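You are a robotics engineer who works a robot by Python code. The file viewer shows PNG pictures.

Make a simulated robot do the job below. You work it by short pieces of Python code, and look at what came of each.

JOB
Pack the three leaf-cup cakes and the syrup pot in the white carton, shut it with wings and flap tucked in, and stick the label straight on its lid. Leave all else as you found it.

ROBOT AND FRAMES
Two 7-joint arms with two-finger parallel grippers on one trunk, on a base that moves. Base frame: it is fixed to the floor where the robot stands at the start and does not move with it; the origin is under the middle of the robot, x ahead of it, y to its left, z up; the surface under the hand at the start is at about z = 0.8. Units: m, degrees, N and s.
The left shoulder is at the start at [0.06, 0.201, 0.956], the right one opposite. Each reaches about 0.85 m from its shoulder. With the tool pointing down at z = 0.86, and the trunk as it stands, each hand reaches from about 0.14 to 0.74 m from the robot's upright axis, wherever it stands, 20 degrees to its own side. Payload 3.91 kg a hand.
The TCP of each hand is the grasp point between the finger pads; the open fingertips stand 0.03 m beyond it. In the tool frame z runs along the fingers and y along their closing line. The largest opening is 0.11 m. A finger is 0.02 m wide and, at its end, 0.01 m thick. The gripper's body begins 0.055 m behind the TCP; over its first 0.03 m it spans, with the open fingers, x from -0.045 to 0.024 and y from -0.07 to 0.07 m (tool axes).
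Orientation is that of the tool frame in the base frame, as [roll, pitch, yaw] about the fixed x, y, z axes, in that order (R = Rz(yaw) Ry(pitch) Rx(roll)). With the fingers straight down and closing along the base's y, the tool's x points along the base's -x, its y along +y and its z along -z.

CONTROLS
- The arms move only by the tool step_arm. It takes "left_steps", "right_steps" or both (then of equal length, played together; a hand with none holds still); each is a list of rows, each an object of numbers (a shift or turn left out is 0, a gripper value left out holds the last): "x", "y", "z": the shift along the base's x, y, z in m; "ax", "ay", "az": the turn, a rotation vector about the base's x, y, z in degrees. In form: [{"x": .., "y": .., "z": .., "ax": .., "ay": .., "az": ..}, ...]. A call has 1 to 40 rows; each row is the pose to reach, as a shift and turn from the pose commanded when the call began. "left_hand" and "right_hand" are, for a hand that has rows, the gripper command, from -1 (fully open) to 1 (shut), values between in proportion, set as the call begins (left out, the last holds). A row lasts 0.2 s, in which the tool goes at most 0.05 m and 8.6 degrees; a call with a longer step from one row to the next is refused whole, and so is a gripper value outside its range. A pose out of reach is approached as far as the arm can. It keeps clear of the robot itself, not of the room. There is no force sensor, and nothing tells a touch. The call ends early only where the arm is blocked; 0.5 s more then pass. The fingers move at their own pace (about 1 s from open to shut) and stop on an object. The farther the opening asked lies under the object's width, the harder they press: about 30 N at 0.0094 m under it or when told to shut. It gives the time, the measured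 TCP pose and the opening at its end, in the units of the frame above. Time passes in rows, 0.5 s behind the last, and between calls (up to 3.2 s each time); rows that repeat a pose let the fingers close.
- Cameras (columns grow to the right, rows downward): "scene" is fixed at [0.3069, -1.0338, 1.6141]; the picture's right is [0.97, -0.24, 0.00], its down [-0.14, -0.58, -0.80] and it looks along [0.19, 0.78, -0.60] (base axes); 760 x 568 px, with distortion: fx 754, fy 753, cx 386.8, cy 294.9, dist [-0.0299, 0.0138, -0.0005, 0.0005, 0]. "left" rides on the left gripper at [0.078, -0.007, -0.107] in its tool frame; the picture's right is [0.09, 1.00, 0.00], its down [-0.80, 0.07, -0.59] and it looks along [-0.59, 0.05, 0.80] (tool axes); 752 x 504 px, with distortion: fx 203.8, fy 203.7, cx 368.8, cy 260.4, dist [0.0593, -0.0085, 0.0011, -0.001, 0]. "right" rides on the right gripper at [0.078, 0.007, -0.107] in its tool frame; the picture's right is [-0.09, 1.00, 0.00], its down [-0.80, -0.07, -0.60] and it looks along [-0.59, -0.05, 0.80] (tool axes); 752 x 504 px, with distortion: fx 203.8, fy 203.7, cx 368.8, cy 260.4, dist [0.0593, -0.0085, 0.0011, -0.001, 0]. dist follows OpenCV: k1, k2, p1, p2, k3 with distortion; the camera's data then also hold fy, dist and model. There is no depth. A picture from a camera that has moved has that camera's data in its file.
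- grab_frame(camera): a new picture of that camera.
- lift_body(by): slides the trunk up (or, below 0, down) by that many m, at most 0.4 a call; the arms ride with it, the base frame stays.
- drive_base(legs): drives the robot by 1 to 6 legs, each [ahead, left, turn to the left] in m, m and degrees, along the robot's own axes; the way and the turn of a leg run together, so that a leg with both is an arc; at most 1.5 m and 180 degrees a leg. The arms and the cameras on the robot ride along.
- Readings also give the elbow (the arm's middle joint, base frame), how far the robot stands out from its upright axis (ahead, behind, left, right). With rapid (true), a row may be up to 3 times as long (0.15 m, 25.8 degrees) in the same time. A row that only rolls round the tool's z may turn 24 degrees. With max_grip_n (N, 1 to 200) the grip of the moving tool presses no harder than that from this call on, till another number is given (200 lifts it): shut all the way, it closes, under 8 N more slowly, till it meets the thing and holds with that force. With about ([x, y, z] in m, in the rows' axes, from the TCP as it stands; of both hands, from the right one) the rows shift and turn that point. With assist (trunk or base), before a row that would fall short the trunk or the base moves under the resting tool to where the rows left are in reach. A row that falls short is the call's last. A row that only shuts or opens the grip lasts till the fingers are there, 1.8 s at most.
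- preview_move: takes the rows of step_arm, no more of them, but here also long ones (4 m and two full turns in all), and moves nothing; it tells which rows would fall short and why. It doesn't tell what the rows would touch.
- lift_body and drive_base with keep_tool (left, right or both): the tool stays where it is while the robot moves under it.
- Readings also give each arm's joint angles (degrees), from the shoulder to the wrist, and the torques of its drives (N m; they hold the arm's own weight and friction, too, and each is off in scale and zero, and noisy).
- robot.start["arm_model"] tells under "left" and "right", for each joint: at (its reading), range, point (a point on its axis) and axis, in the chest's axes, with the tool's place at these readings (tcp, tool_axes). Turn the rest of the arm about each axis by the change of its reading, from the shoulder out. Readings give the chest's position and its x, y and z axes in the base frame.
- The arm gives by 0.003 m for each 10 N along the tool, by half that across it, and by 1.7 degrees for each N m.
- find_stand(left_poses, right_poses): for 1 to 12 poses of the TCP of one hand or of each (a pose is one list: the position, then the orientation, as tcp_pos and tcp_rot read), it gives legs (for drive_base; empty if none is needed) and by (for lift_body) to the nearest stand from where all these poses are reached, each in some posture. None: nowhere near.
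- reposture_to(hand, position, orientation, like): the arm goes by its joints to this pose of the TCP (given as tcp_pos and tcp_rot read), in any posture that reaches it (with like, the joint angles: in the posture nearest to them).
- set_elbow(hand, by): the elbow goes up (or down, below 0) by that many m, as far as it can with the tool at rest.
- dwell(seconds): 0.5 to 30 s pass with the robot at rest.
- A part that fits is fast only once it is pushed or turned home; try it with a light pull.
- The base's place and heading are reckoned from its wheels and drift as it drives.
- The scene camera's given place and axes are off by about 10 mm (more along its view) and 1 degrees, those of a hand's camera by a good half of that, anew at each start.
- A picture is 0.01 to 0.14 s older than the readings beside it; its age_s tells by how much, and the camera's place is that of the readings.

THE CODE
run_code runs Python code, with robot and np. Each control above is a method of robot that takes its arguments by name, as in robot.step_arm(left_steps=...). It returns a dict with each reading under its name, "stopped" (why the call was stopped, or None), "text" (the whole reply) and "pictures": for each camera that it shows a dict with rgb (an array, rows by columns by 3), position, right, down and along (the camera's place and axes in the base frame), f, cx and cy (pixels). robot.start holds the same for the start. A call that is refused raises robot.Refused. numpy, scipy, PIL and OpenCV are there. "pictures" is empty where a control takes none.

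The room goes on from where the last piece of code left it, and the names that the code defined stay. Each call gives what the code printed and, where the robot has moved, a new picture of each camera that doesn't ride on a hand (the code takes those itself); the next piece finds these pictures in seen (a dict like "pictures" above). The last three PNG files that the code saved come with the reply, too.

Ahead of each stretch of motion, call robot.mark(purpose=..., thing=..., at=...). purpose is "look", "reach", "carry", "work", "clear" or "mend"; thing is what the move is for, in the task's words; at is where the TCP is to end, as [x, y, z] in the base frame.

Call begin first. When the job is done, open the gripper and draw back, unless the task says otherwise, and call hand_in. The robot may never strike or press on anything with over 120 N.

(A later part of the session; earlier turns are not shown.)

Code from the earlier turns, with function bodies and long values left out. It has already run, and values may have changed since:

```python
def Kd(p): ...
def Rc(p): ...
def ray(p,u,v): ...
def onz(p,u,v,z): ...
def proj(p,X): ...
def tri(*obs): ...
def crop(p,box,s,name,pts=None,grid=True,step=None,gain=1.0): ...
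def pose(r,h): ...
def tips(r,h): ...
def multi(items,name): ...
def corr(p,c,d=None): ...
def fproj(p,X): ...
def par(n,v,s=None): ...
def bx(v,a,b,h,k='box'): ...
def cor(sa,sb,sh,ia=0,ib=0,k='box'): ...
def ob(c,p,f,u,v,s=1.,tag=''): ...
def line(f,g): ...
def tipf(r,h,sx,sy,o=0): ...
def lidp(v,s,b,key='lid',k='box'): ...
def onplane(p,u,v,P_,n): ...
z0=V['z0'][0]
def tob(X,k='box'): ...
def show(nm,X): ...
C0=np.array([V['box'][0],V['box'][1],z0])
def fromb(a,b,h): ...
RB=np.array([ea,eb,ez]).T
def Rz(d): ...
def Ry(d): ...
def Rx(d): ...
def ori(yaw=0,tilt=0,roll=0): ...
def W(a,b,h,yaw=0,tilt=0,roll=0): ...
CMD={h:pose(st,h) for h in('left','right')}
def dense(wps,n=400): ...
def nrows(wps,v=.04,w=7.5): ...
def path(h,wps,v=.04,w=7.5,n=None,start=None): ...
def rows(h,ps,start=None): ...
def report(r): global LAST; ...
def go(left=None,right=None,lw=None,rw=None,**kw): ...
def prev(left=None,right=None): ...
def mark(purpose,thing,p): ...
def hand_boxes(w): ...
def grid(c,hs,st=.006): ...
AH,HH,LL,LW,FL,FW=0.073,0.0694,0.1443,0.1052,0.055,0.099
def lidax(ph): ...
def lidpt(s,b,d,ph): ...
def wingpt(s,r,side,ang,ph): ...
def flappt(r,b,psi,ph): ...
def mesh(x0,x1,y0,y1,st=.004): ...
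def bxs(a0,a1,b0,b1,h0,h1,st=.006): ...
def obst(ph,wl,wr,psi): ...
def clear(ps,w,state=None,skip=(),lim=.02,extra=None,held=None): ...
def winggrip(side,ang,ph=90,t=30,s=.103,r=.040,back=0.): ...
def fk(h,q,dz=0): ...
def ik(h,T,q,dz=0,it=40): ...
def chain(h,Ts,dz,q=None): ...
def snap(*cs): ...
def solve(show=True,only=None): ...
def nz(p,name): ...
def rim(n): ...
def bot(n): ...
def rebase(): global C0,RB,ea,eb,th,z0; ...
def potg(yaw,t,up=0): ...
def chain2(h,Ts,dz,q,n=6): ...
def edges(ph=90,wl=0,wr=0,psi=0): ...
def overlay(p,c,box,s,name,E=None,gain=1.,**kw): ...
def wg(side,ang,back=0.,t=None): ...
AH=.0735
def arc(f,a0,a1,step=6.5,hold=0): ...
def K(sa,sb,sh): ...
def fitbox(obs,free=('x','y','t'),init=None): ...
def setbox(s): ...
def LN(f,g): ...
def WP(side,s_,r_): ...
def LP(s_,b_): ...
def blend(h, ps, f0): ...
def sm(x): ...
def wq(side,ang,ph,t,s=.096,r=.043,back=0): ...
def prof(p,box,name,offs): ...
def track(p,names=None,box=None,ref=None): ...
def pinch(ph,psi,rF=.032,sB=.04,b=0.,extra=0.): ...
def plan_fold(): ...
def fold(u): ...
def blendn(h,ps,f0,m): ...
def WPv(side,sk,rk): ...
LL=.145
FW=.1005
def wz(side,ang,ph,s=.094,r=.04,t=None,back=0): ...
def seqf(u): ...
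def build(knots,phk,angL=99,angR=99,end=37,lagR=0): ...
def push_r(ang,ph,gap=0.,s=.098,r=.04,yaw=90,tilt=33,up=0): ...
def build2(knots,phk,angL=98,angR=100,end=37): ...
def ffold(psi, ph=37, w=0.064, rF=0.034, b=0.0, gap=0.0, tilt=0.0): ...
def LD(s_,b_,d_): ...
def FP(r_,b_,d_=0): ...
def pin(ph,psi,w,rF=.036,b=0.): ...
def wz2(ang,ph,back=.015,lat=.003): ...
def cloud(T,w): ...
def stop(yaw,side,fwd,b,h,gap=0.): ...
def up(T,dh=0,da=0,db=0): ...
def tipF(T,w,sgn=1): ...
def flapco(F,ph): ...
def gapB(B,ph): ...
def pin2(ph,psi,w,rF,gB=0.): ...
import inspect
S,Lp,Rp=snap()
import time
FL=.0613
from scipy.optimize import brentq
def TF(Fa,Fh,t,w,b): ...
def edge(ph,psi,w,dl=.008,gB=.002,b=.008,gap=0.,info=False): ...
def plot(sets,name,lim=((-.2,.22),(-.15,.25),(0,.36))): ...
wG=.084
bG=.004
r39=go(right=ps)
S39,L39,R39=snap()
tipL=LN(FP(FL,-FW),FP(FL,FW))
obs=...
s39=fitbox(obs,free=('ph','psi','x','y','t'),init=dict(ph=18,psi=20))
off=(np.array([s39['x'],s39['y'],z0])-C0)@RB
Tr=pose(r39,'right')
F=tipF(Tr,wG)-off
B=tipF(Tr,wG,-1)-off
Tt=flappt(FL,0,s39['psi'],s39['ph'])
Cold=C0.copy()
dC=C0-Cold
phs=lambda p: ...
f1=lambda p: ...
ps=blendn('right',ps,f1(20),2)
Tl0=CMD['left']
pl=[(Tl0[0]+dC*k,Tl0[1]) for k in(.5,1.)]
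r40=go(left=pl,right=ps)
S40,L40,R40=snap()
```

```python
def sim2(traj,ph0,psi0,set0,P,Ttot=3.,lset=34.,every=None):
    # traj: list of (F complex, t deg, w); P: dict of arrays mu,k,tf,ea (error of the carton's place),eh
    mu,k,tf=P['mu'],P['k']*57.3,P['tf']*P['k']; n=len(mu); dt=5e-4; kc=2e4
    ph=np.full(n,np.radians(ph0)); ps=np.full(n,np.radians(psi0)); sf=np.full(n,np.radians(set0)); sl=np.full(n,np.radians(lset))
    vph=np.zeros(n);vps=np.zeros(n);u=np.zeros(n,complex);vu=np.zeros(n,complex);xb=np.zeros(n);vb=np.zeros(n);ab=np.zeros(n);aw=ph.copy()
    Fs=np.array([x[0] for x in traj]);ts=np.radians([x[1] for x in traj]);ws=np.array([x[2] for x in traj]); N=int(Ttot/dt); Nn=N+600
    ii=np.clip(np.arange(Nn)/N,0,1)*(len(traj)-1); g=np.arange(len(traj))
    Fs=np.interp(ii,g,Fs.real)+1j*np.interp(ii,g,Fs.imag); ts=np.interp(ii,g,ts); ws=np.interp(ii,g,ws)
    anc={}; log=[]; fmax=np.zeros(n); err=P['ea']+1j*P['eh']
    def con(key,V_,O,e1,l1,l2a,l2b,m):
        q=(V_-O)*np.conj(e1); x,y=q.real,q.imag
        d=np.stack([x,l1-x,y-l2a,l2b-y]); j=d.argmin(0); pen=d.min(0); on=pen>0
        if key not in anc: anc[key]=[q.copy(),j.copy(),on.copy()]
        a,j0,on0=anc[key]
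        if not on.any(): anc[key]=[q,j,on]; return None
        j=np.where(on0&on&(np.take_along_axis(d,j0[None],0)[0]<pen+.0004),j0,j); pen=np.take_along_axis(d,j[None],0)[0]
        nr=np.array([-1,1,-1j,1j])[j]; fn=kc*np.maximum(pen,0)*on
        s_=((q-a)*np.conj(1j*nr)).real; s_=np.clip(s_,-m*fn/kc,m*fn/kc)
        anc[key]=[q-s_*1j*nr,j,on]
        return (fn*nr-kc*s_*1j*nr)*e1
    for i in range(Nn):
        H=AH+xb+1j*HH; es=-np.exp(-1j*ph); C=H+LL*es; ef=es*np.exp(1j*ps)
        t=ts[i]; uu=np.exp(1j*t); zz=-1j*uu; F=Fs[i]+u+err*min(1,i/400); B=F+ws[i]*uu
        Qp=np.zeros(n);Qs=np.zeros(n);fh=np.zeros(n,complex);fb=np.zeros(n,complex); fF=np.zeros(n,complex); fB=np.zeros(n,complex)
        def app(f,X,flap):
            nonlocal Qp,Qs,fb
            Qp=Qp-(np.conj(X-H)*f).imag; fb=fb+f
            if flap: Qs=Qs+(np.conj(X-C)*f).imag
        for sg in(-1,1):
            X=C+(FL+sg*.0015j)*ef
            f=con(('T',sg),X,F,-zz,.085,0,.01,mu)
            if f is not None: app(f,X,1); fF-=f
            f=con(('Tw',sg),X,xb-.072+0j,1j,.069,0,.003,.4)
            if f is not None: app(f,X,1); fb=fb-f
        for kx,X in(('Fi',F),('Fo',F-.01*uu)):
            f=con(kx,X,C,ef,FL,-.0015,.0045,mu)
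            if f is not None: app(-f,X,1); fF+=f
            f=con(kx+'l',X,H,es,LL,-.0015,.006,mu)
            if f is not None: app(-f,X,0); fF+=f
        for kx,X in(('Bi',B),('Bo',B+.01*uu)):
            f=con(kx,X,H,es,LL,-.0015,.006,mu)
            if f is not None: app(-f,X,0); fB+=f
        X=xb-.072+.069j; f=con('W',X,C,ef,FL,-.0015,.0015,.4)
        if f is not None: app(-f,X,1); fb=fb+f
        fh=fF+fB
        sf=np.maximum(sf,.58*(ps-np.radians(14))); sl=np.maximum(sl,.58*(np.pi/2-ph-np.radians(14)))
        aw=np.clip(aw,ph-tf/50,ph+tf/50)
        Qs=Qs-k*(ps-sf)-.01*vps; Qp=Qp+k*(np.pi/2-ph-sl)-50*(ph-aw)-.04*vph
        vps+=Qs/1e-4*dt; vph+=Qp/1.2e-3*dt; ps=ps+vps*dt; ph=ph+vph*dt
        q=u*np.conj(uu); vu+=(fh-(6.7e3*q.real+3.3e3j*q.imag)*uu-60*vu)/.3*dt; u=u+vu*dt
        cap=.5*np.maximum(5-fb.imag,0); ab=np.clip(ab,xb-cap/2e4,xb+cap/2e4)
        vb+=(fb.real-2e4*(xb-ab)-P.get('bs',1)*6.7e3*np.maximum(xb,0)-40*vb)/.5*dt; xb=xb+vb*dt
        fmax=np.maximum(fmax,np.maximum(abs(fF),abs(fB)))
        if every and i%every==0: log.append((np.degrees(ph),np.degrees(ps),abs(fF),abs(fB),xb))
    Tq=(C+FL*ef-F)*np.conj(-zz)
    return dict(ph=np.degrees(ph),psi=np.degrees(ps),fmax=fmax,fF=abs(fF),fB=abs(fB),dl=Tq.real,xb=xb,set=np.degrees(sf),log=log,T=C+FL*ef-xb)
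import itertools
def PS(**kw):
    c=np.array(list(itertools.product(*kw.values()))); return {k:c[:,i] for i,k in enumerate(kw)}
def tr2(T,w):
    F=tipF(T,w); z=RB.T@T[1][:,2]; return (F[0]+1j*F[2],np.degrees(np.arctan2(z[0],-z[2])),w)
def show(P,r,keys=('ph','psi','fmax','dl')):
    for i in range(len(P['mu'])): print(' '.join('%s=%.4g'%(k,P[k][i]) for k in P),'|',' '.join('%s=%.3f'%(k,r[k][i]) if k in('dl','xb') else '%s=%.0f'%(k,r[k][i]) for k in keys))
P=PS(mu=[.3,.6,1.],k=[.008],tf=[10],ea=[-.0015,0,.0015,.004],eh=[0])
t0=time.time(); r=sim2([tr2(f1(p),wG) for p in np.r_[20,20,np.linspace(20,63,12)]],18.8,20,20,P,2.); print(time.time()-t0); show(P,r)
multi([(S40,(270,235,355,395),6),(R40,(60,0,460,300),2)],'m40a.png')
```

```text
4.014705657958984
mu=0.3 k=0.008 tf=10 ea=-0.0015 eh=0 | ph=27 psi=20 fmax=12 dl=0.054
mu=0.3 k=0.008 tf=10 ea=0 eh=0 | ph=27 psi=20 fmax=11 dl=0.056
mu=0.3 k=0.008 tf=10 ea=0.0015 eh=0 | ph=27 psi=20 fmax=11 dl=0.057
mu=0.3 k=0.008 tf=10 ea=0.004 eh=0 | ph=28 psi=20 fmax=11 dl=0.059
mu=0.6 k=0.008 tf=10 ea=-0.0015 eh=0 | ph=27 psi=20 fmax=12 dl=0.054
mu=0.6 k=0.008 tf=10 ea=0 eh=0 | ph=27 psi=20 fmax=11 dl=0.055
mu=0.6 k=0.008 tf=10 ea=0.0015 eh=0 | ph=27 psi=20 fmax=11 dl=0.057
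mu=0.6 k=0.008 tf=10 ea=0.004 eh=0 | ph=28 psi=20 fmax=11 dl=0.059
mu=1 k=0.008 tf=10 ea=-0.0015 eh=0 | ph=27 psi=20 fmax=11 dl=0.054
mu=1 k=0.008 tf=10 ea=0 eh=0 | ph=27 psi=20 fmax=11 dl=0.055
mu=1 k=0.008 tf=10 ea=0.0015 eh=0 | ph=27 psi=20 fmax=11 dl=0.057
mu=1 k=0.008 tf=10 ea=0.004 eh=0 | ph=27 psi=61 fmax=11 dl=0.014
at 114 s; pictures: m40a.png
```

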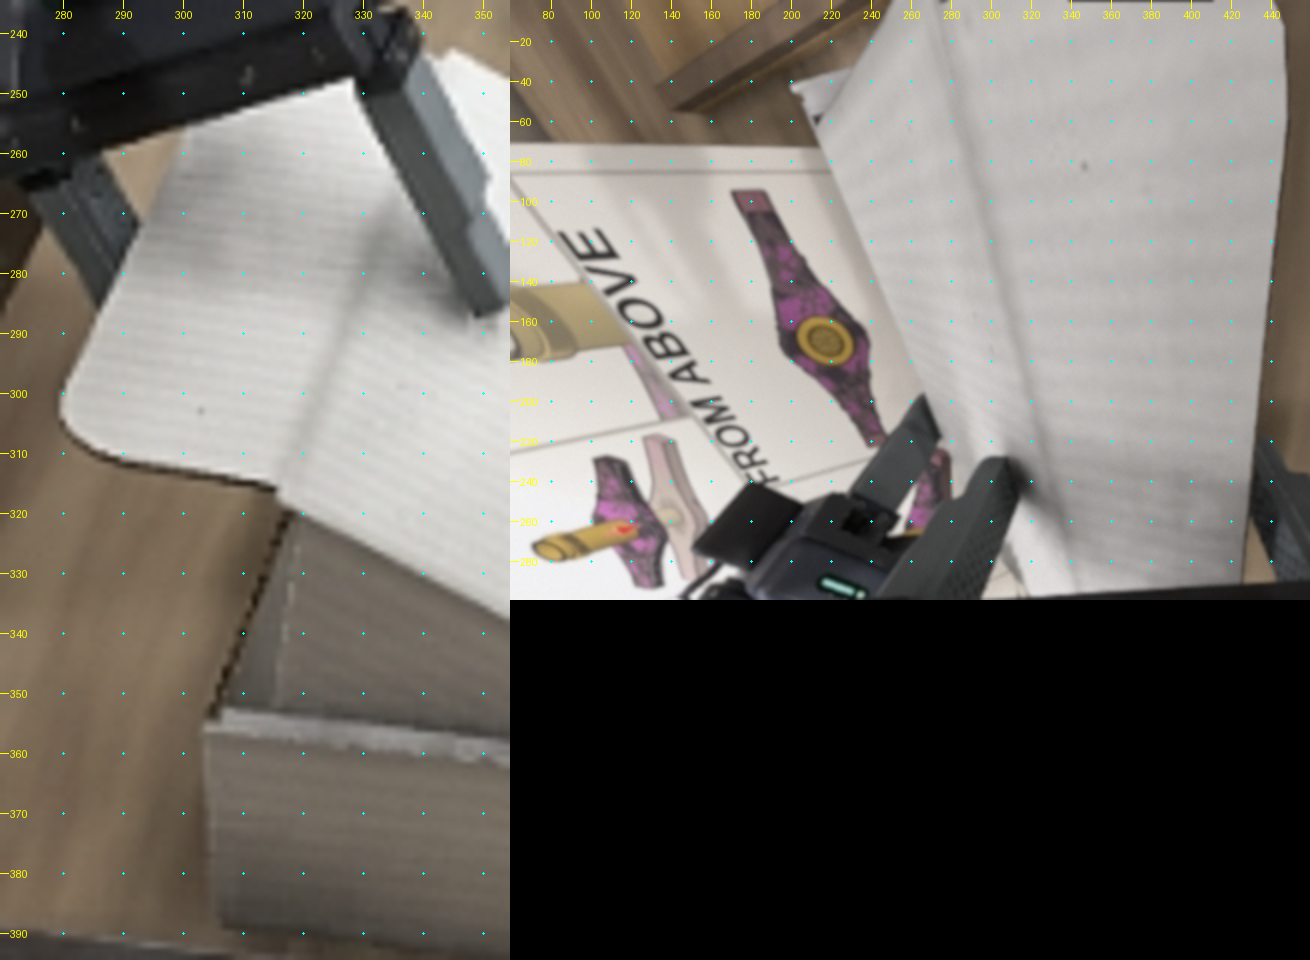

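```python
P=PS(mu=[.3,.45,.6,.8,1.1],k=[.005,.011],tf=[10],ea=[-.002,.002],eh=[-.002,.002])
def summ(P,r,ok,lab):
    print(lab,' | '.join('mu %.2f: %d/%d F%.0f'%(m,ok[P['mu']==m].sum(),(P['mu']==m).sum(),r['fmax'][P['mu']==m].max()) for m in np.unique(P['mu'])))
for w,dl,pre,gB in[(.084,.007,.005,0),(.11,.007,.005,0),(.11,.007,.008,0),(.11,.007,.005,-.002)]:
    ph=lambda p:np.interp(p,[20,106],[26,31.5])
    tj=[tr2(edge(26,20,w,dl,0,gap=g),w) for g in(.003,0,-pre/2,-pre)]+[tr2(edge(ph(p),p,w,dl,gB,gap=-pre*np.interp(p,[20,60,106],[1,1,.3])),w) for p in np.linspace(20,106,20)]
    r=sim2(tj,26,20,20,P,2.5); summ(P,r,r['psi']>90,'w %.3f pre %.3f gB %.3f'%(w,pre,gB)); print('   dl',r['dl'][r['psi']>90].round(3))
```

```text
w 0.084 pre 0.005 gB 0.000 mu 0.30: 8/8 F28 | mu 0.45: 8/8 F27 | mu 0.60: 8/8 F25 | mu 0.80: 8/8 F24 | mu 1.10: 8/8 F26
   dl [0.003 0.006 0.006 0.008 0.005 0.006 0.007 0.009 0.004 0.006 0.006 0.008
 0.005 0.006 0.007 0.008 0.005 0.006 0.006 0.008 0.005 0.006 0.007 0.008
 0.005 0.006 0.006 0.008 0.005 0.006 0.007 0.008 0.005 0.006 0.006 0.008
 0.005 0.006 0.007 0.008]
w 0.110 pre 0.005 gB 0.000 mu 0.30: 8/8 F27 | mu 0.45: 8/8 F25 | mu 0.60: 8/8 F24 | mu 0.80: 8/8 F22 | mu 1.10: 8/8 F20
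   dl [0.004 0.007 0.006 0.015 0.006 0.008 0.008 0.015 0.005 0.007 0.007 0.009
 0.006 0.008 0.008 0.009 0.005 0.007 0.007 0.009 0.006 0.008 0.008 0.009
 0.005 0.007 0.007 0.009 0.005 0.008 0.007 0.009 0.005 0.007 0.007 0.009
 0.005 0.008 0.007 0.009]
w 0.110 pre 0.008 gB 0.000 mu 0.30: 8/8 F38 | mu 0.45: 8/8 F35 | mu 0.60: 8/8 F33 | mu 0.80: 8/8 F31 | mu 1.10: 8/8 F29
   dl [0.    0.007 0.002 0.014 0.006 0.008 0.008 0.014 0.005 0.007 0.007 0.009
 0.006 0.008 0.008 0.009 0.005 0.007 0.007 0.009 0.006 0.008 0.007 0.009
 0.005 0.007 0.007 0.009 0.006 0.008 0.007 0.009 0.005 0.007 0.007 0.009
 0.006 0.008 0.007 0.009]
w 0.110 pre 0.005 gB -0.002 mu 0.30: 8/8 F36 | mu 0.45: 8/8 F34 | mu 0.60: 8/8 F32 | mu 0.80: 8/8 F30 | mu 1.10: 8/8 F32
   dl [-0.     0.005  0.     0.007  0.005  0.008  0.007  0.009 -0.     0.007
  0.005  0.009  0.006  0.008  0.007  0.009  0.004  0.007  0.007  0.009
  0.005  0.008  0.007  0.009  0.005  0.007  0.007  0.009  0.005  0.008
  0.007  0.009  0.004  0.007  0.007  0.009  0.005  0.008  0.007  0.009]
at 114 s; pictures: none, as the robot has not moved
```

```python
w=wG
ph=lambda p:np.interp(p,[20,106],[26,31.5])
def st1(w=wG,dl=.008,pre=.005,gB=.0005,pe=106):
    return [tr2(edge(26,20,w,dl,0,gap=g),w) for g in(.003,0,-pre/2,-pre)]+[tr2(edge(ph(p),p,w,dl,gB,gap=-pre*np.interp(p,[20,45,80,106],[1,1,.4,.3])),w) for p in np.linspace(20,pe,20)]
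def FB(Fc,phi,w,gB=0.):
    # front tip at Fc (complex), back tip on the lid at angle phi
    t=brentq(lambda t:gapB(np.array([Fc.real+w*np.cos(t),0,Fc.imag+w*np.sin(t)]),phi)[1]-gB,-.6,1.3); return (Fc,np.degrees(t),w)
P=PS(mu=[.3,.45,.6,.8,1.1],k=[.005,.011],tf=[10],ea=[-.002,.002],eh=[-.002,.002])
tj=st1(); print(tj[-1])
r=sim2(tj,26,20,20,P,2.5); summ(P,r,r['psi']>98,'stage 1'); print(r['psi'].round(0),r['dl'].round(3))
Fe=tj[-1][0]
tj2=tj+[FB(Fe+(-.0655+.079j-Fe)*min(1,i/3),p,w) for i,p in enumerate(np.linspace(31.5,15,10))]
r=sim2(tj2,26,20,20,P,3.5); ok=(r['T'].imag<.064)&(r['T'].real>-.072); summ(P,r,ok,'direct'); print(r['ph'].round(0),r['psi'].round(0),r['fmax'].round(0))
```

```text
(np.complex128(-0.0638840802494475+0.07944724779887191j), np.float64(19.430724991085953), 0.084)
stage 1 mu 0.30: 7/8 F28 | mu 0.45: 7/8 F29 | mu 0.60: 8/8 F25 | mu 0.80: 8/8 F24 | mu 1.10: 8/8 F22
[104. 103. 107. 105. 103.  20. 105. 103. 104. 103. 107. 105. 102.  97.
 105. 104. 103. 103. 106. 106. 102. 100. 105. 104. 103. 104. 106. 106.
 101. 102. 104. 105. 102. 104. 106. 106. 100. 101. 104. 105.] [0.006 0.009 0.008 0.011 0.006 0.089 0.008 0.012 0.006 0.008 0.008 0.01
 0.006 0.013 0.008 0.011 0.006 0.008 0.008 0.01  0.006 0.01  0.008 0.01
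 0.006 0.007 0.008 0.009 0.006 0.007 0.008 0.009 0.006 0.007 0.007 0.009
 0.006 0.007 0.008 0.009]
direct mu 0.30: 0/8 F82 | mu 0.45: 2/8 F87 | mu 0.60: 3/8 F89 | mu 0.80: 2/8 F91 | mu 1.10: 2/8 F93
[24. 25. 23. 27. 32. 19. 32. 33. 24. 24. 17. 20. 33. 33. 32. 33. 16. 24.
 18. 21. 33. 33. 33. 33. 24. 24. 18. 22. 33. 55. 33. 35. 55. 56. 19. 22.
 55. 56. 51. 52.] [101. 101. 106. 107. 102.  20. 106. 105. 103. 102. 107. 107. 100. 101.
 104. 105. 101. 102. 105. 106. 100. 100. 104. 104. 101. 101. 104. 105.
  98.  51. 103. 104.  51.  52. 102. 103.  50.  51.  81.  77.] [82. 82. 82. 82. 82. 11. 82. 82. 63. 62. 80. 78. 85. 86. 86. 87. 47. 47.
 53. 53. 88. 88. 89. 89. 56. 55. 55. 54. 90. 88. 91. 90. 91. 89. 78. 74.
 91. 89. 93. 92.]
at 114 s; pictures: none, as the robot has not moved
```

```python
obs=[('scene',S40,LD(LL,-LW,-.0015),315.5,317.7),('scene',S40,LD(LL,LW,-.0015),344.8,242.3),
('scene',S40,tipL,280.3,299),('scene',S40,tipL,299.5,258),
('scene',S40,LN(FP(0,-FW),FP(.06,-FW)),292,311.3),
('right',R40,tipL,447.5,65),('right',R40,tipL,436,180),('right',R40,tipL,425.3,285),
('right',R40,LN(LD(0,-LW,-.0015),LD(LL,-LW,-.0015)),225,38),('right',R40,LN(LD(0,-LW,-.0015),LD(LL,-LW,-.0015)),252,1),
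('scene',S40,K(-1,-1,1),303.5,355.7),('scene',S40,K(1,-1,1),401.5,367.6),('scene',S40,K(1,-1,0),400,400.2)]
s40=fitbox(obs,free=('ph','psi','x','y','t'),init=dict(ph=26,psi=20)); print('shift',(np.array([s40['x'],s40['y'],z0])-C0)@RB)
Tr=pose(r40,'right'); print(gapB(tipF(Tr,wG,-1),s40['ph']))
def BT(phi,th,sB,w,gB=0.,b=bG):
    Bp=lidpt(sB,0,-.0015-gB,phi); t=th-phi
    return TF(Bp[0]-w*np.cos(np.radians(t)),Bp[2]-w*np.sin(np.radians(t)),t,w,b)
for phi in(26,27,28): edge(phi,20,wG,.008,0,info=True)
cl=cloud(pose(r40,'left'),0.)
ps=[edge(28,20,wG,.008,0,b=bG,gap=g) for g in(.003,-.005)]+[edge(np.interp(p,[20,106],[28,31.5]),p,wG,.008,0,b=bG,gap=-.003) for p in(40,60,80,95,106)]
clear(ps,wG,skip=('lid','flap','wl','wr'),extra={'lefthand':cl},lim=.03)
multi([(L40,(280,150,440,300),5),(Lp,(280,150,440,300),5)],'m40b.png')
```

```text
{'ph': 26.4092, 'psi': 21.2756, 'x': 0.512, 'y': -0.087, 't': -22.4782} moved [-0.0008 -0.0118  0.    ] turn -0.96 res [-0.2 -0.  -0.   0.6 -0.  -0.1  0.8  0.1 -0.6  0.2 -0.5  0.2 -0.4 -0.2
 -0.8 -0.6 -0.3  0.1]
shift [-0.0002 -0.0011  0.    ]
(np.float64(0.11378408062579971), np.float64(0.0006869880281129659))
ph 26.0 psi 20 th 19.9 t -6.1 F [-0.1185  0.1329] sB 0.121 low 0.1329
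ph 27.0 psi 20 th 19.9 t -7.1 F [-0.1173  0.1362] sB 0.121 low 0.1362
ph 28.0 psi 20 th 19.9 t -8.1 F [-0.1162  0.1396] sB 0.121 low 0.1396
clear [((0.0053, 6), ('fing', 'lefthand')), ((0.0074, 6), ('tip', 'walls')), ((0.0108, 6), ('tip', 'lefthand')), ((0.0132, 6), ('body', 'lefthand'))]
at 114 s; pictures: m40b.png
```

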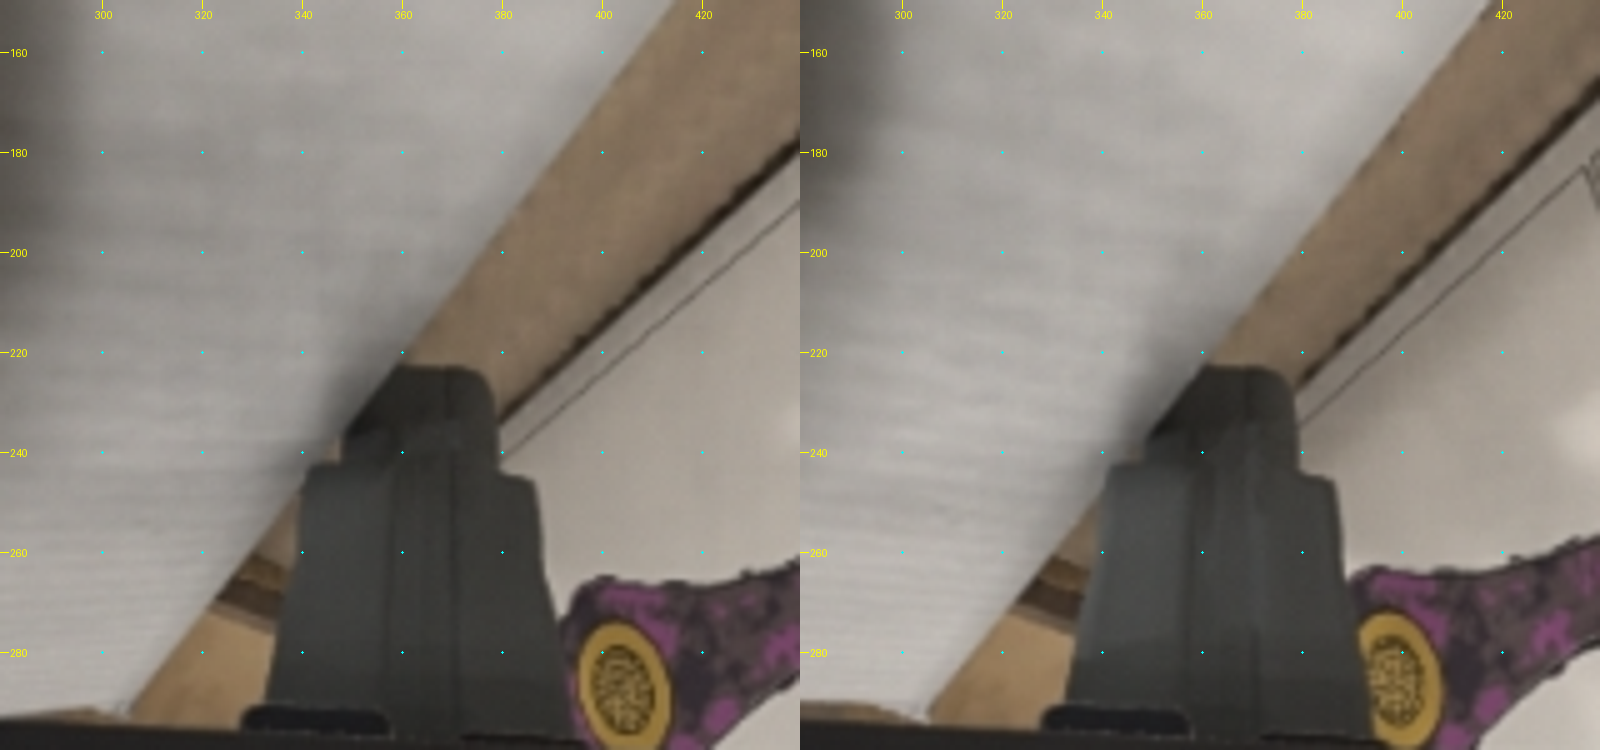

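```python
Tc=CMD['right']; Bc=tipF(Tc,wG,-1); th0=tr2(Tc,wG)[1]+26.4; sB0,g0=gapB(Bc,26.4); print(th0,sB0,g0)
Te=edge(26.5,20.5,wG,.008,0.0005,b=bG,gap=.001); th1=tr2(Te,wG)[1]+26.5; sB1,g1=gapB(tipF(Te,wG,-1),26.5); print(th1,sB1,g1)
def fm(th):
    u=(th0-th)/(th0-th1); return BT(26.5,th,sB0+(sB1-sB0)*min(1,u*1.15),wG,g0+(g1-g0)*u)
ps=arc(fm,th0,th1,step=7.5)+[edge(26.5,20.5,wG,.008,.0005,b=bG,gap=g) for g in(-.002,-.0045,-.005)]
P=PS(mu=[.3,.6,1.1],k=[.005,.011],tf=[10],ea=[-.002,.002],eh=[-.002,.002])
r=sim2([tr2(T,wG) for T in [Tc]+ps],26.4,20.5,20.5,P,2.); show(P,r,('ph','psi','fF','fmax','dl','xb'))
clear(ps,wG,skip=('lid','flap','wl','wr'),extra={'lefthand':cl},lim=.03); prev(right=ps)
```

```text
50.828855203909406 0.11330063119430736 0.000528842565742709
20.848040901472423 0.12253040012160148 0.0004999999999999887
mu=0.3 k=0.005 tf=10 ea=-0.002 eh=-0.002 | ph=26 psi=20 fF=15 fmax=15 dl=0.005 xb=0.001
mu=0.3 k=0.005 tf=10 ea=-0.002 eh=0.002 | ph=28 psi=20 fF=9 fmax=9 dl=0.007 xb=0.000
mu=0.3 k=0.005 tf=10 ea=0.002 eh=-0.002 | ph=27 psi=8 fF=23 fmax=23 dl=0.020 xb=0.002
mu=0.3 k=0.005 tf=10 ea=0.002 eh=0.002 | ph=29 psi=20 fF=20 fmax=20 dl=0.010 xb=0.001
mu=0.3 k=0.011 tf=10 ea=-0.002 eh=-0.002 | ph=26 psi=20 fF=15 fmax=15 dl=0.006 xb=0.001
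mu=0.3 k=0.011 tf=10 ea=-0.002 eh=0.002 | ph=28 psi=21 fF=8 fmax=8 dl=0.007 xb=0.000
mu=0.3 k=0.011 tf=10 ea=0.002 eh=-0.002 | ph=27 psi=11 fF=23 fmax=23 dl=0.018 xb=0.002
mu=0.3 k=0.011 tf=10 ea=0.002 eh=0.002 | ph=29 psi=20 fF=19 fmax=20 dl=0.010 xb=0.001
mu=0.6 k=0.005 tf=10 ea=-0.002 eh=-0.002 | ph=26 psi=20 fF=14 fmax=14 dl=0.005 xb=0.001
mu=0.6 k=0.005 tf=10 ea=-0.002 eh=0.002 | ph=28 psi=20 fF=8 fmax=8 dl=0.007 xb=0.000
mu=0.6 k=0.005 tf=10 ea=0.002 eh=-0.002 | ph=27 psi=7 fF=20 fmax=20 dl=0.022 xb=0.002
mu=0.6 k=0.005 tf=10 ea=0.002 eh=0.002 | ph=29 psi=20 fF=18 fmax=18 dl=0.010 xb=0.001
mu=0.6 k=0.011 tf=10 ea=-0.002 eh=-0.002 | ph=26 psi=20 fF=13 fmax=13 dl=0.006 xb=0.001
mu=0.6 k=0.011 tf=10 ea=-0.002 eh=0.002 | ph=28 psi=21 fF=7 fmax=7 dl=0.007 xb=0.000
mu=0.6 k=0.011 tf=10 ea=0.002 eh=-0.002 | ph=27 psi=7 fF=19 fmax=19 dl=0.022 xb=0.001
mu=0.6 k=0.011 tf=10 ea=0.002 eh=0.002 | ph=29 psi=20 fF=17 fmax=17 dl=0.010 xb=0.001
mu=1.1 k=0.005 tf=10 ea=-0.002 eh=-0.002 | ph=26 psi=20 fF=11 fmax=12 dl=0.005 xb=0.001
mu=1.1 k=0.005 tf=10 ea=-0.002 eh=0.002 | ph=28 psi=20 fF=6 fmax=6 dl=0.007 xb=0.000
mu=1.1 k=0.005 tf=10 ea=0.002 eh=-0.002 | ph=27 psi=2 fF=14 fmax=14 dl=0.027 xb=0.001
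mu=1.1 k=0.005 tf=10 ea=0.002 eh=0.002 | ph=29 psi=20 fF=15 fmax=15 dl=0.010 xb=0.001
mu=1.1 k=0.011 tf=10 ea=-0.002 eh=-0.002 | ph=28 psi=1 fF=14 fmax=14 dl=0.029 xb=-0.003
mu=1.1 k=0.011 tf=10 ea=-0.002 eh=0.002 | ph=28 psi=20 fF=6 fmax=7 dl=0.007 xb=0.000
mu=1.1 k=0.011 tf=10 ea=0.002 eh=-0.002 | ph=29 psi=-6 fF=14 fmax=14 dl=0.039 xb=-0.003
mu=1.1 k=0.011 tf=10 ea=0.002 eh=0.002 | ph=29 psi=20 fF=14 fmax=14 dl=0.010 xb=0.001
clear [((0.0229, 8), ('body', 'lefthand'))]
every row is in reach
at 114 s; pictures: scene
```

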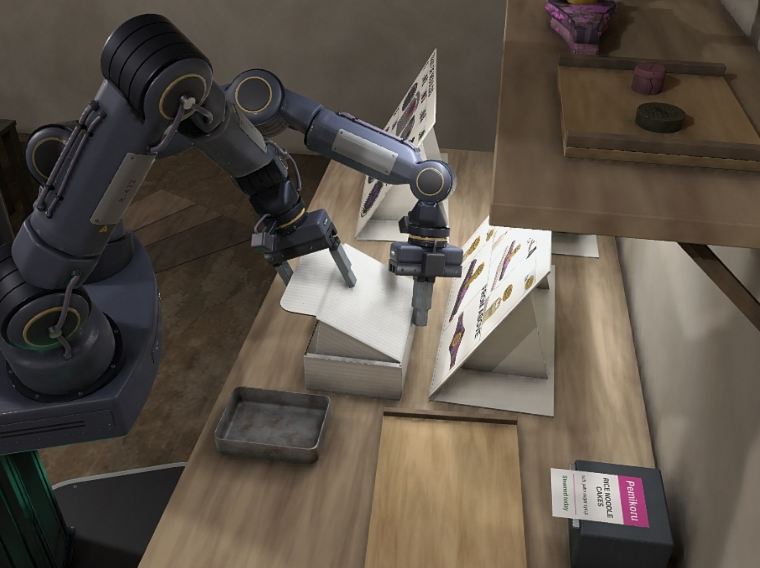

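```python
Te=edge(28.5,20.5,wG,.008,0.0005,b=bG,gap=.0065); th1=tr2(Te,wG)[1]+28.5; sB1,g1=gapB(tipF(Te,wG,-1),28.5); print(th1,sB1,g1)
def fm(th):
    u=(th0-th)/(th0-th1); return BT(26.4+2.1*min(1,u*1.4),th,sB0+(sB1-sB0)*min(1,u*1.4),wG,g0+(g1-g0)*u)
ps=arc(fm,th0,th1,step=7.)
r=sim2([tr2(T,wG) for T in [Tc]+ps],26.4,20.5,20.5,P,1.6); print(r['psi'].round(0),r['xb'].round(3),r['dl'].round(3))
if r['psi'].min()>17:
    mark('mend','flap of the carton',ps[-1][0])
    r41=go(right=ps)
    S41,L41,R41=snap()
    print(r41['right_joint torques'],r41['left_joint torques'])
    multi([(S41,(270,230,355,395),6),(R41,(160,0,460,300),3)],'m41.png')
```

```text
22.34334081846199 0.12822058155343993 0.0005000000000000043
[20. 20. 20. 20. 20. 20. 20. 20. 20. 20. 20. 20. 20. 20. 20. 20. 20. 20.
 20. 20. 20. 20. 20. 20.] [-0.    -0.    -0.    -0.    -0.    -0.    -0.    -0.    -0.    -0.
 -0.    -0.    -0.    -0.    -0.    -0.    -0.    -0.    -0.    -0.
 -0.003 -0.    -0.    -0.   ] [0.006 0.007 0.008 0.009 0.006 0.007 0.008 0.01  0.006 0.007 0.008 0.009
 0.006 0.007 0.008 0.01  0.006 0.007 0.008 0.009 0.008 0.007 0.008 0.01 ]
t 116.2 stopped None
left box [0.0862 0.0239 0.0776] err [ 0.0005  0.0003 -0.0003] ang 0.3 w 0.0001 [-12.8, 79.5, 21.5, 38.8, -15.1, 71.5, -61.6]
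right box [-0.0768  0.0032  0.1651] err [-0.0001 -0.0008 -0.0015] ang 0.4 w 0.0836 [-4.8, 40.3, 25.8, 95.7, -32.8, 64.9, -20.7]
[-4.25, -9.43, 2.64, -4.79, -0.18, 0.1, 0.1] [-6.02, -18.79, 5.4, -3.42, 0.52, 0.1, -0.13]
at 116 s; pictures: scene, m41.png
```

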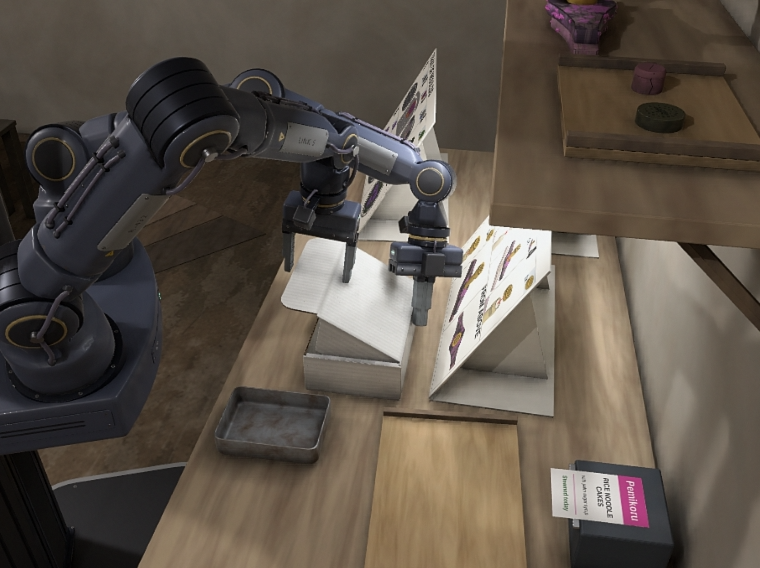

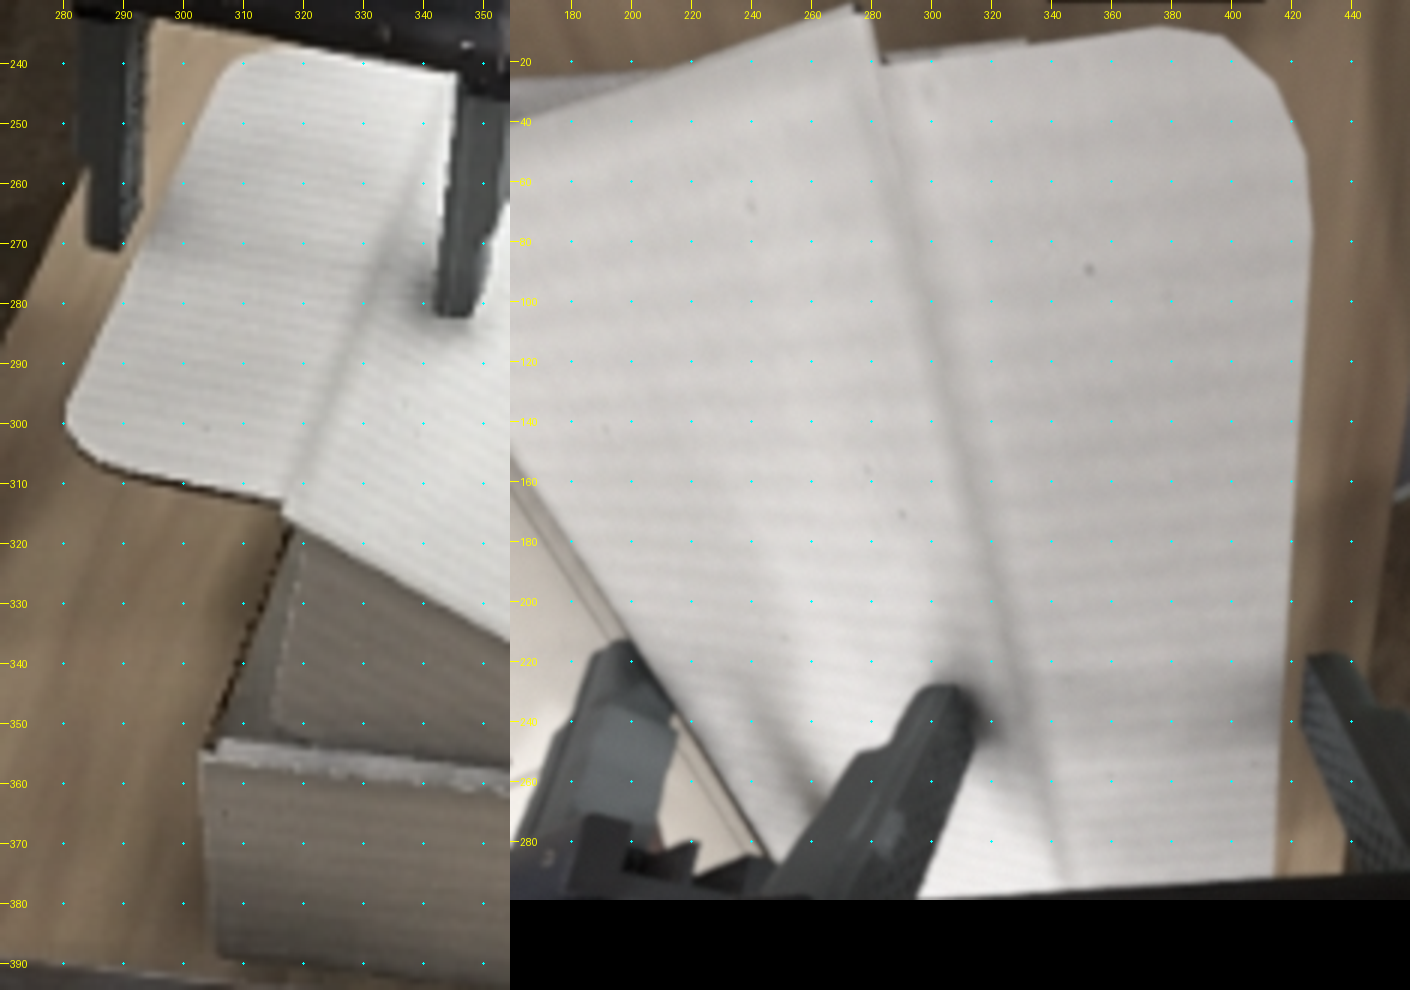

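```python
obs=[('scene',S41,LD(LL,-LW,-.0015),316.3,315),
('scene',S41,tipL,281.3,295),('scene',S41,tipL,305,244.5),
('scene',S41,LN(FP(0,-FW),FP(.06,-FW)),292,307.7),
('right',R41,tipL,426.3,85),('right',R41,tipL,419.8,180),('right',R41,tipL,413.7,285),
('right',R41,LN(FP(0,-FW),FP(.06,-FW)),372,8.5),('right',R41,LN(FP(0,-FW),FP(.06,-FW)),290,21),
('right',R41,LN(LD(0,-LW,-.0015),LD(LL,-LW,-.0015)),265,3),('right',R41,LN(LD(0,-LW,-.0015),LD(LL,-LW,-.0015)),162,39),
('scene',S41,K(-1,-1,1),302.8,355.6)]
s41=fitbox(obs,free=('ph','psi','x','y','t'),init=dict(ph=28,psi=20)); off=(np.array([s41['x'],s41['y'],z0])-C0)@RB; print('shift',off)
Tr=pose(r41,'right'); print(gapB(tipF(Tr,wG,-1)-off,s41['ph']))
Tt=flappt(FL,bG,s41['psi'],s41['ph']); print('T in tool',(fromb(*(Tt+off))-Tr[0])@Tr[1])
overlay(R41,'right',(400,200,480,300),10,'o1.png',E=[np.array([tob(Tr[0]+Tr[1]@[x,.0418,z]) for x,z in[(-.01,-.02),(-.01,.03),(.01,.03),(.01,-.02)]])])
multi([(L41,(280,150,440,300),5),(L40,(280,150,440,300),5)],'m40b.png')
```

```text
{'ph': 28.5268, 'psi': 21.5787, 'x': 0.5113, 'y': -0.0838, 't': -22.2068} moved [-0.0027 -0.009   0.    ] turn -0.69 res [ 0.  -0.8  0.3  0.5  0.2 -0.8 -0.   0.7  0.1  0.4 -1.   0.9 -0.1 -1.2]
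shift [-0.0021  0.0016  0.    ]
(np.float64(0.12569840485276534), np.float64(0.00020059581894554183))
T in tool [-0.0025  0.0378  0.0232]
at 116 s; pictures: o1.png, m40b.png
```

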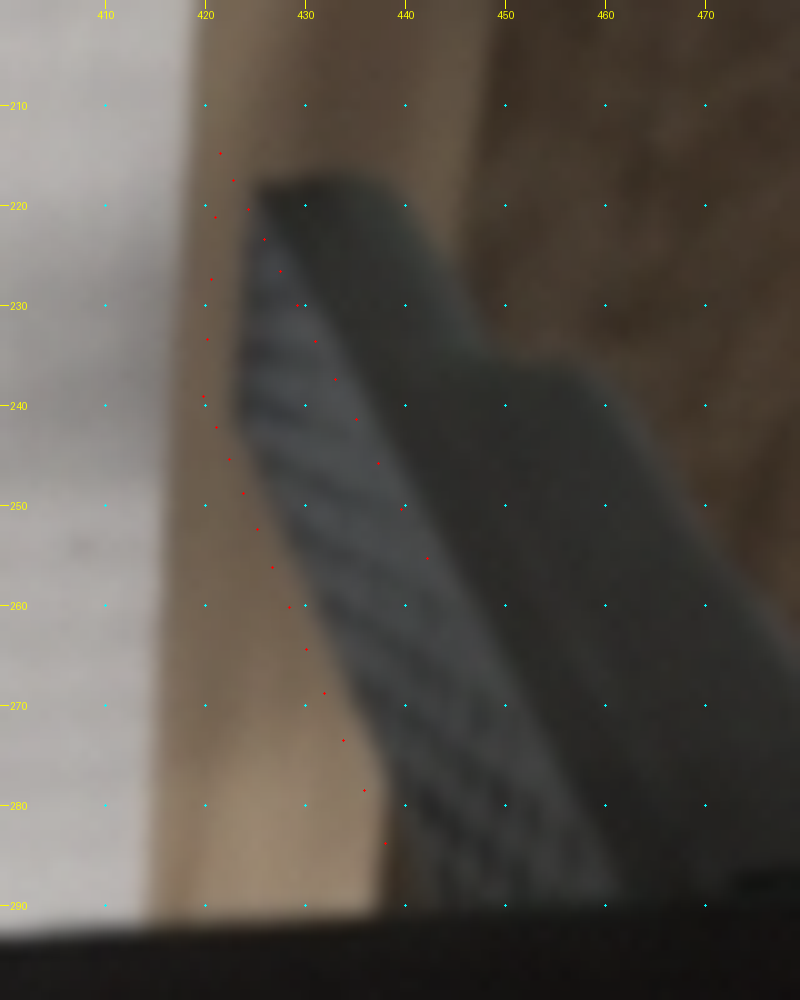

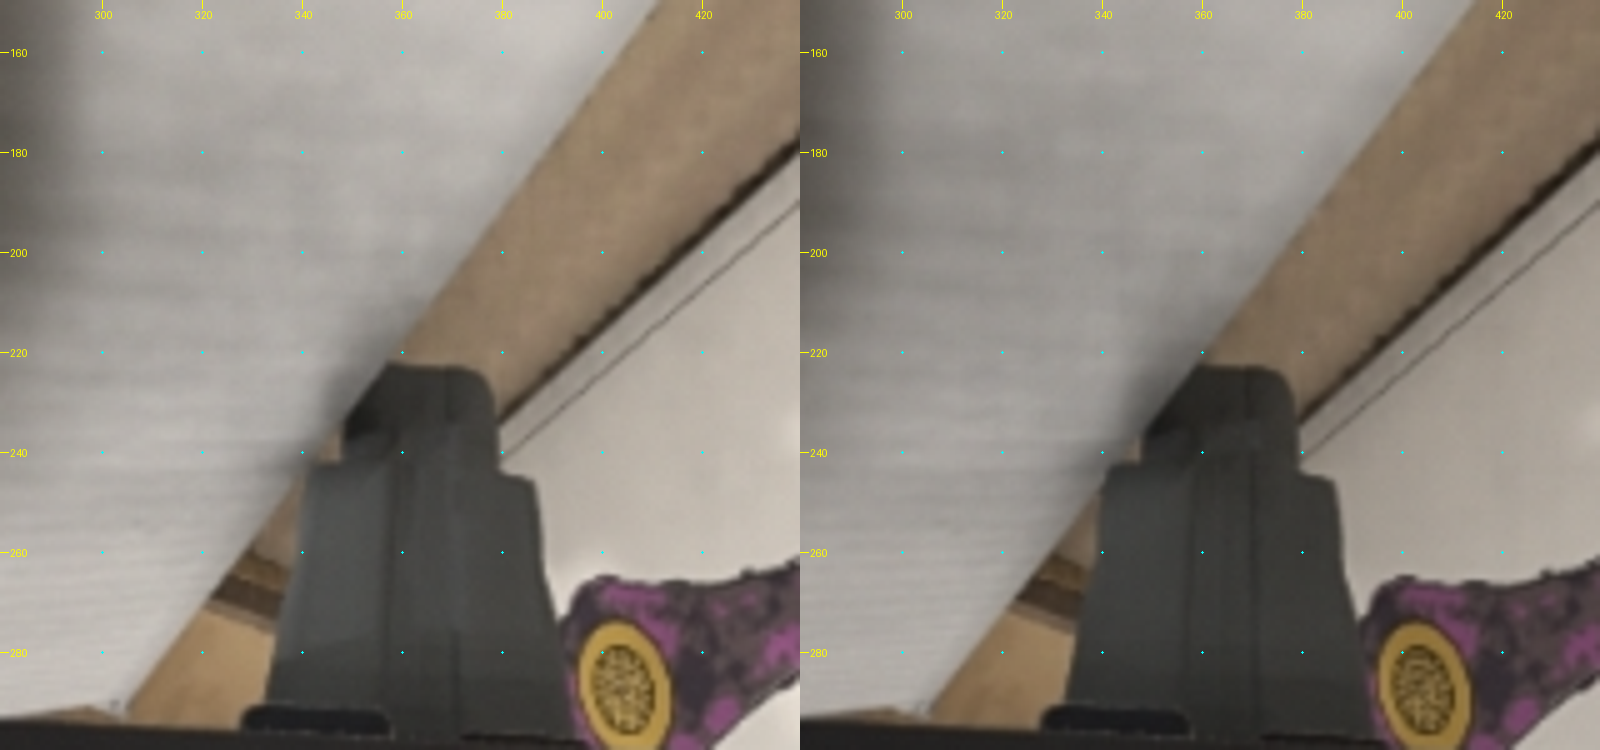

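```python
f2=lambda g:edge(28.5,21.5,wG,.009,.0005,b=bG,gap=g)
ps=blendn('right',[f2(g) for g in(.004,0,-.004,-.006)],f2(.0065),2)
mark('work','flap of the carton',ps[-1][0])
r42=go(right=ps)
S42,L42,R42=snap()
print(r42['right_joint torques'],r42['left_joint torques'])
multi([(S42,(270,230,355,395),6),(R42,(280,160,480,300),4),(L42,(300,180,400,280),4)],'m42.png')
```

```text
t 117.3 stopped None
left box [0.0868 0.0243 0.0785] err [0.0011 0.0006 0.0006] ang 0.3 w 0.0001 [-12.8, 79.6, 21.5, 38.6, -15.2, 71.4, -61.6]
right box [-0.0693  0.0052  0.1614] err [-0.0052  0.0012 -0.0002] ang 0.3 w 0.085 [-3.7, 42.3, 25.8, 92.8, -31.8, 66.9, -23.2]
[-1.54, -9.52, 0.92, -7.52, -1.09, -0.38, 0.02] [-6.37, -18.29, 5.29, -2.62, 0.65, 1.43, -0.09]
at 117 s; pictures: scene, m42.png
```

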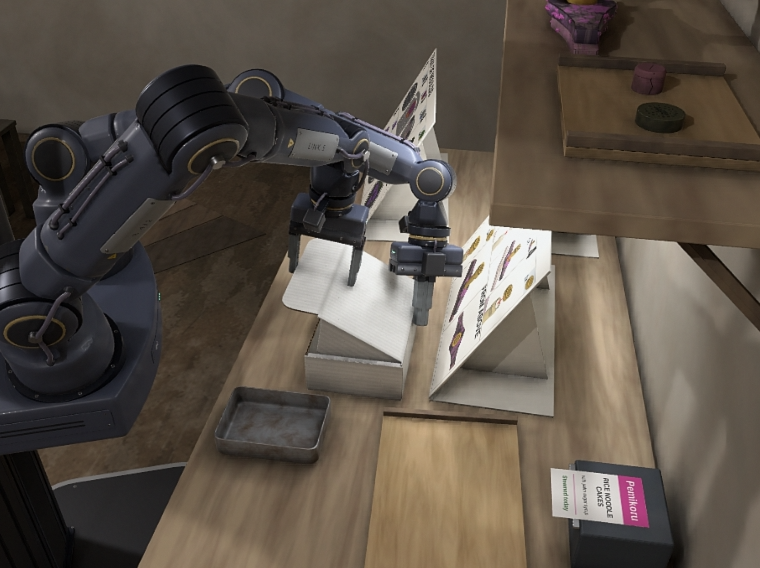

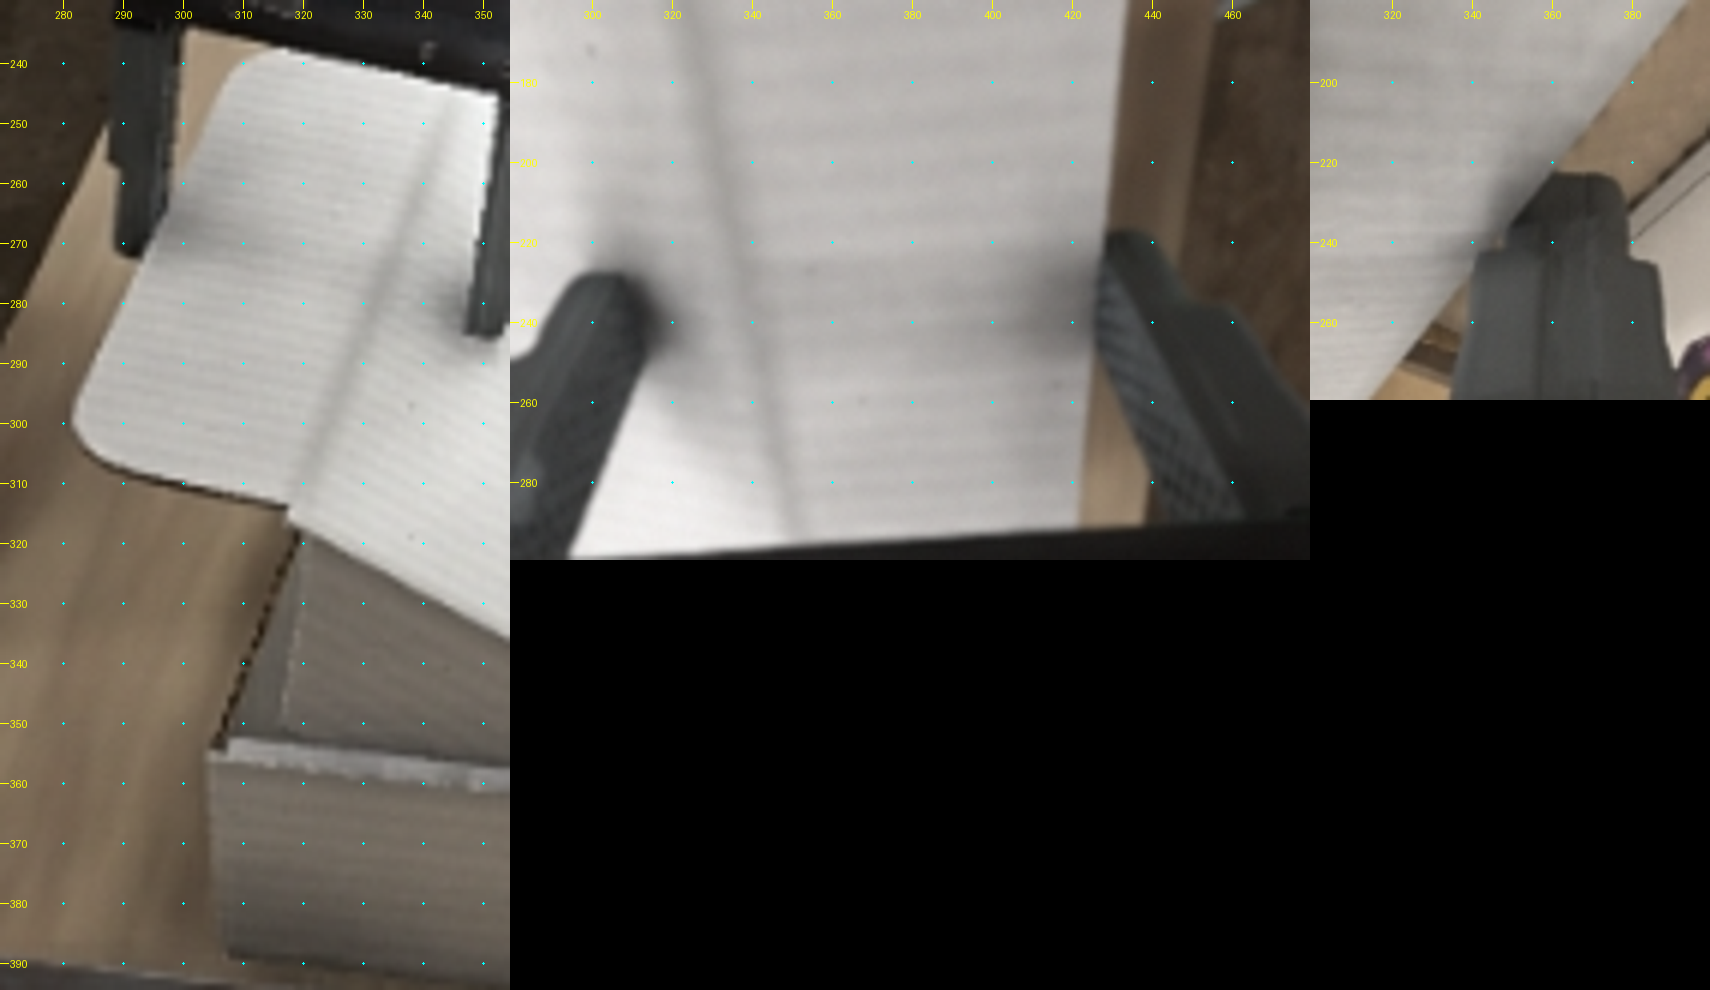

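```python
src=inspect.getsource(sim2).replace("(6.7e3*q.real+3.3e3j*q.imag)","(P['kx']*q.real+1j*P.get('kz',2.5e3)*q.imag)").replace("-60*vu","-40*vu")
exec(src); SIMSRC=src
P=PS(mu=[.4,.6,.8,1.1],k=[.004,.009],tf=[10],kx=[1.3e3,3e3],ea=[0],eh=[-.0015,.0015])
def f3(p,pre,dl=.009,gB=.0005,pre2=.005,phe=31.5):
    return edge(np.interp(p,[21.5,106],[28.5,phe]),p,wG,dl,gB,b=bG,gap=-np.interp(p,[21.5,28,50,85,106],[.006,pre,pre,pre2,pre2]))
for pre,gB in[(.006,.0005),(.009,.0005),(.009,.002),(.012,.002)]:
    tj=[tr2(f2(g),wG) for g in(.003,0,-.003,-.006)]+[tr2(f3(p,pre,gB=gB),wG) for p in np.linspace(21.5,106,22)]
    r=sim2(tj,28.5,21,21,P,2.5); summ(P,r,r['psi']>90,'pre %.3f gB %.4f'%(pre,gB)); print('  psi',r['psi'].round(0),'\n  dl',(r['dl']*1000).round(0))
```

```text
pre 0.006 gB 0.0005 mu 0.40: 8/8 F34 | mu 0.60: 8/8 F43 | mu 0.80: 7/8 F73 | mu 1.10: 4/8 F75
  psi [109. 107. 109. 107. 105. 104. 106. 105. 107. 106. 107. 107. 102. 102.
 104. 104. 103. 104. 105. 106.  75.  96. 102. 103.  69.  78. 103. 104.
  67.  70.  99. 101.] 
  dl [ 7. 10.  7. 10. 10. 10. 10. 10.  9. 10.  9. 10.  9. 10.  9. 10.  9. 10.
  9. 10.  9. 10.  9. 10.  8.  9.  9. 10.  8.  9.  9. 10.]
pre 0.009 gB 0.0005 mu 0.40: 8/8 F34 | mu 0.60: 8/8 F44 | mu 0.80: 7/8 F73 | mu 1.10: 4/8 F75
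  psi [109. 107. 109. 107. 105. 104. 105. 105. 107. 106. 106. 106. 101. 102.
 104. 104. 103. 104. 105. 105.  76.  96. 102. 103.  69.  78. 102. 104.
  66.  70.  99. 100.] 
  dl [ 7. 10.  7. 10. 10. 10. 10. 10.  9. 10.  9. 10.  9. 10.  9. 10.  9. 10.
  9. 10.  9. 10.  9. 10.  8.  9.  9. 10.  8.  9.  9. 10.]
pre 0.009 gB 0.0020 mu 0.40: 8/8 F21 | mu 0.60: 8/8 F26 | mu 0.80: 8/8 F36 | mu 1.10: 6/8 F64
  psi [108. 107. 108. 107. 105. 104. 106. 105. 107. 106. 107. 107. 103. 103.
 105. 105. 105. 106. 107. 107.  99. 100. 104. 105.  97. 105. 105. 107.
  76.  89. 102. 104.] 
  dl [ 9. 10. 10. 10. 10. 10. 10. 10.  9. 10.  9. 10.  9. 10. 10. 10.  9. 10.
  9. 10.  9. 10. 10. 10.  9. 10.  9. 10.  8.  9.  9. 10.]
pre 0.012 gB 0.0020 mu 0.40: 8/8 F28 | mu 0.60: 8/8 F26 | mu 0.80: 8/8 F37 | mu 1.10: 6/8 F64
  psi [107. 107. 107. 107. 104. 104. 105. 105. 106. 106. 107. 107. 102. 102.
 104. 105. 105. 105. 106. 107.  98. 100. 103. 104.  94. 104. 105. 106.
  76.  88. 102. 103.] 
  dl [ 9. 10.  9. 10. 10. 10. 10. 10.  9. 10.  9. 10.  9. 10. 10. 10.  9. 10.
  9. 10.  9. 10. 10. 10.  8. 10.  9. 10.  8.  9.  9. 10.]
at 117 s; pictures: none, as the robot has not moved
```

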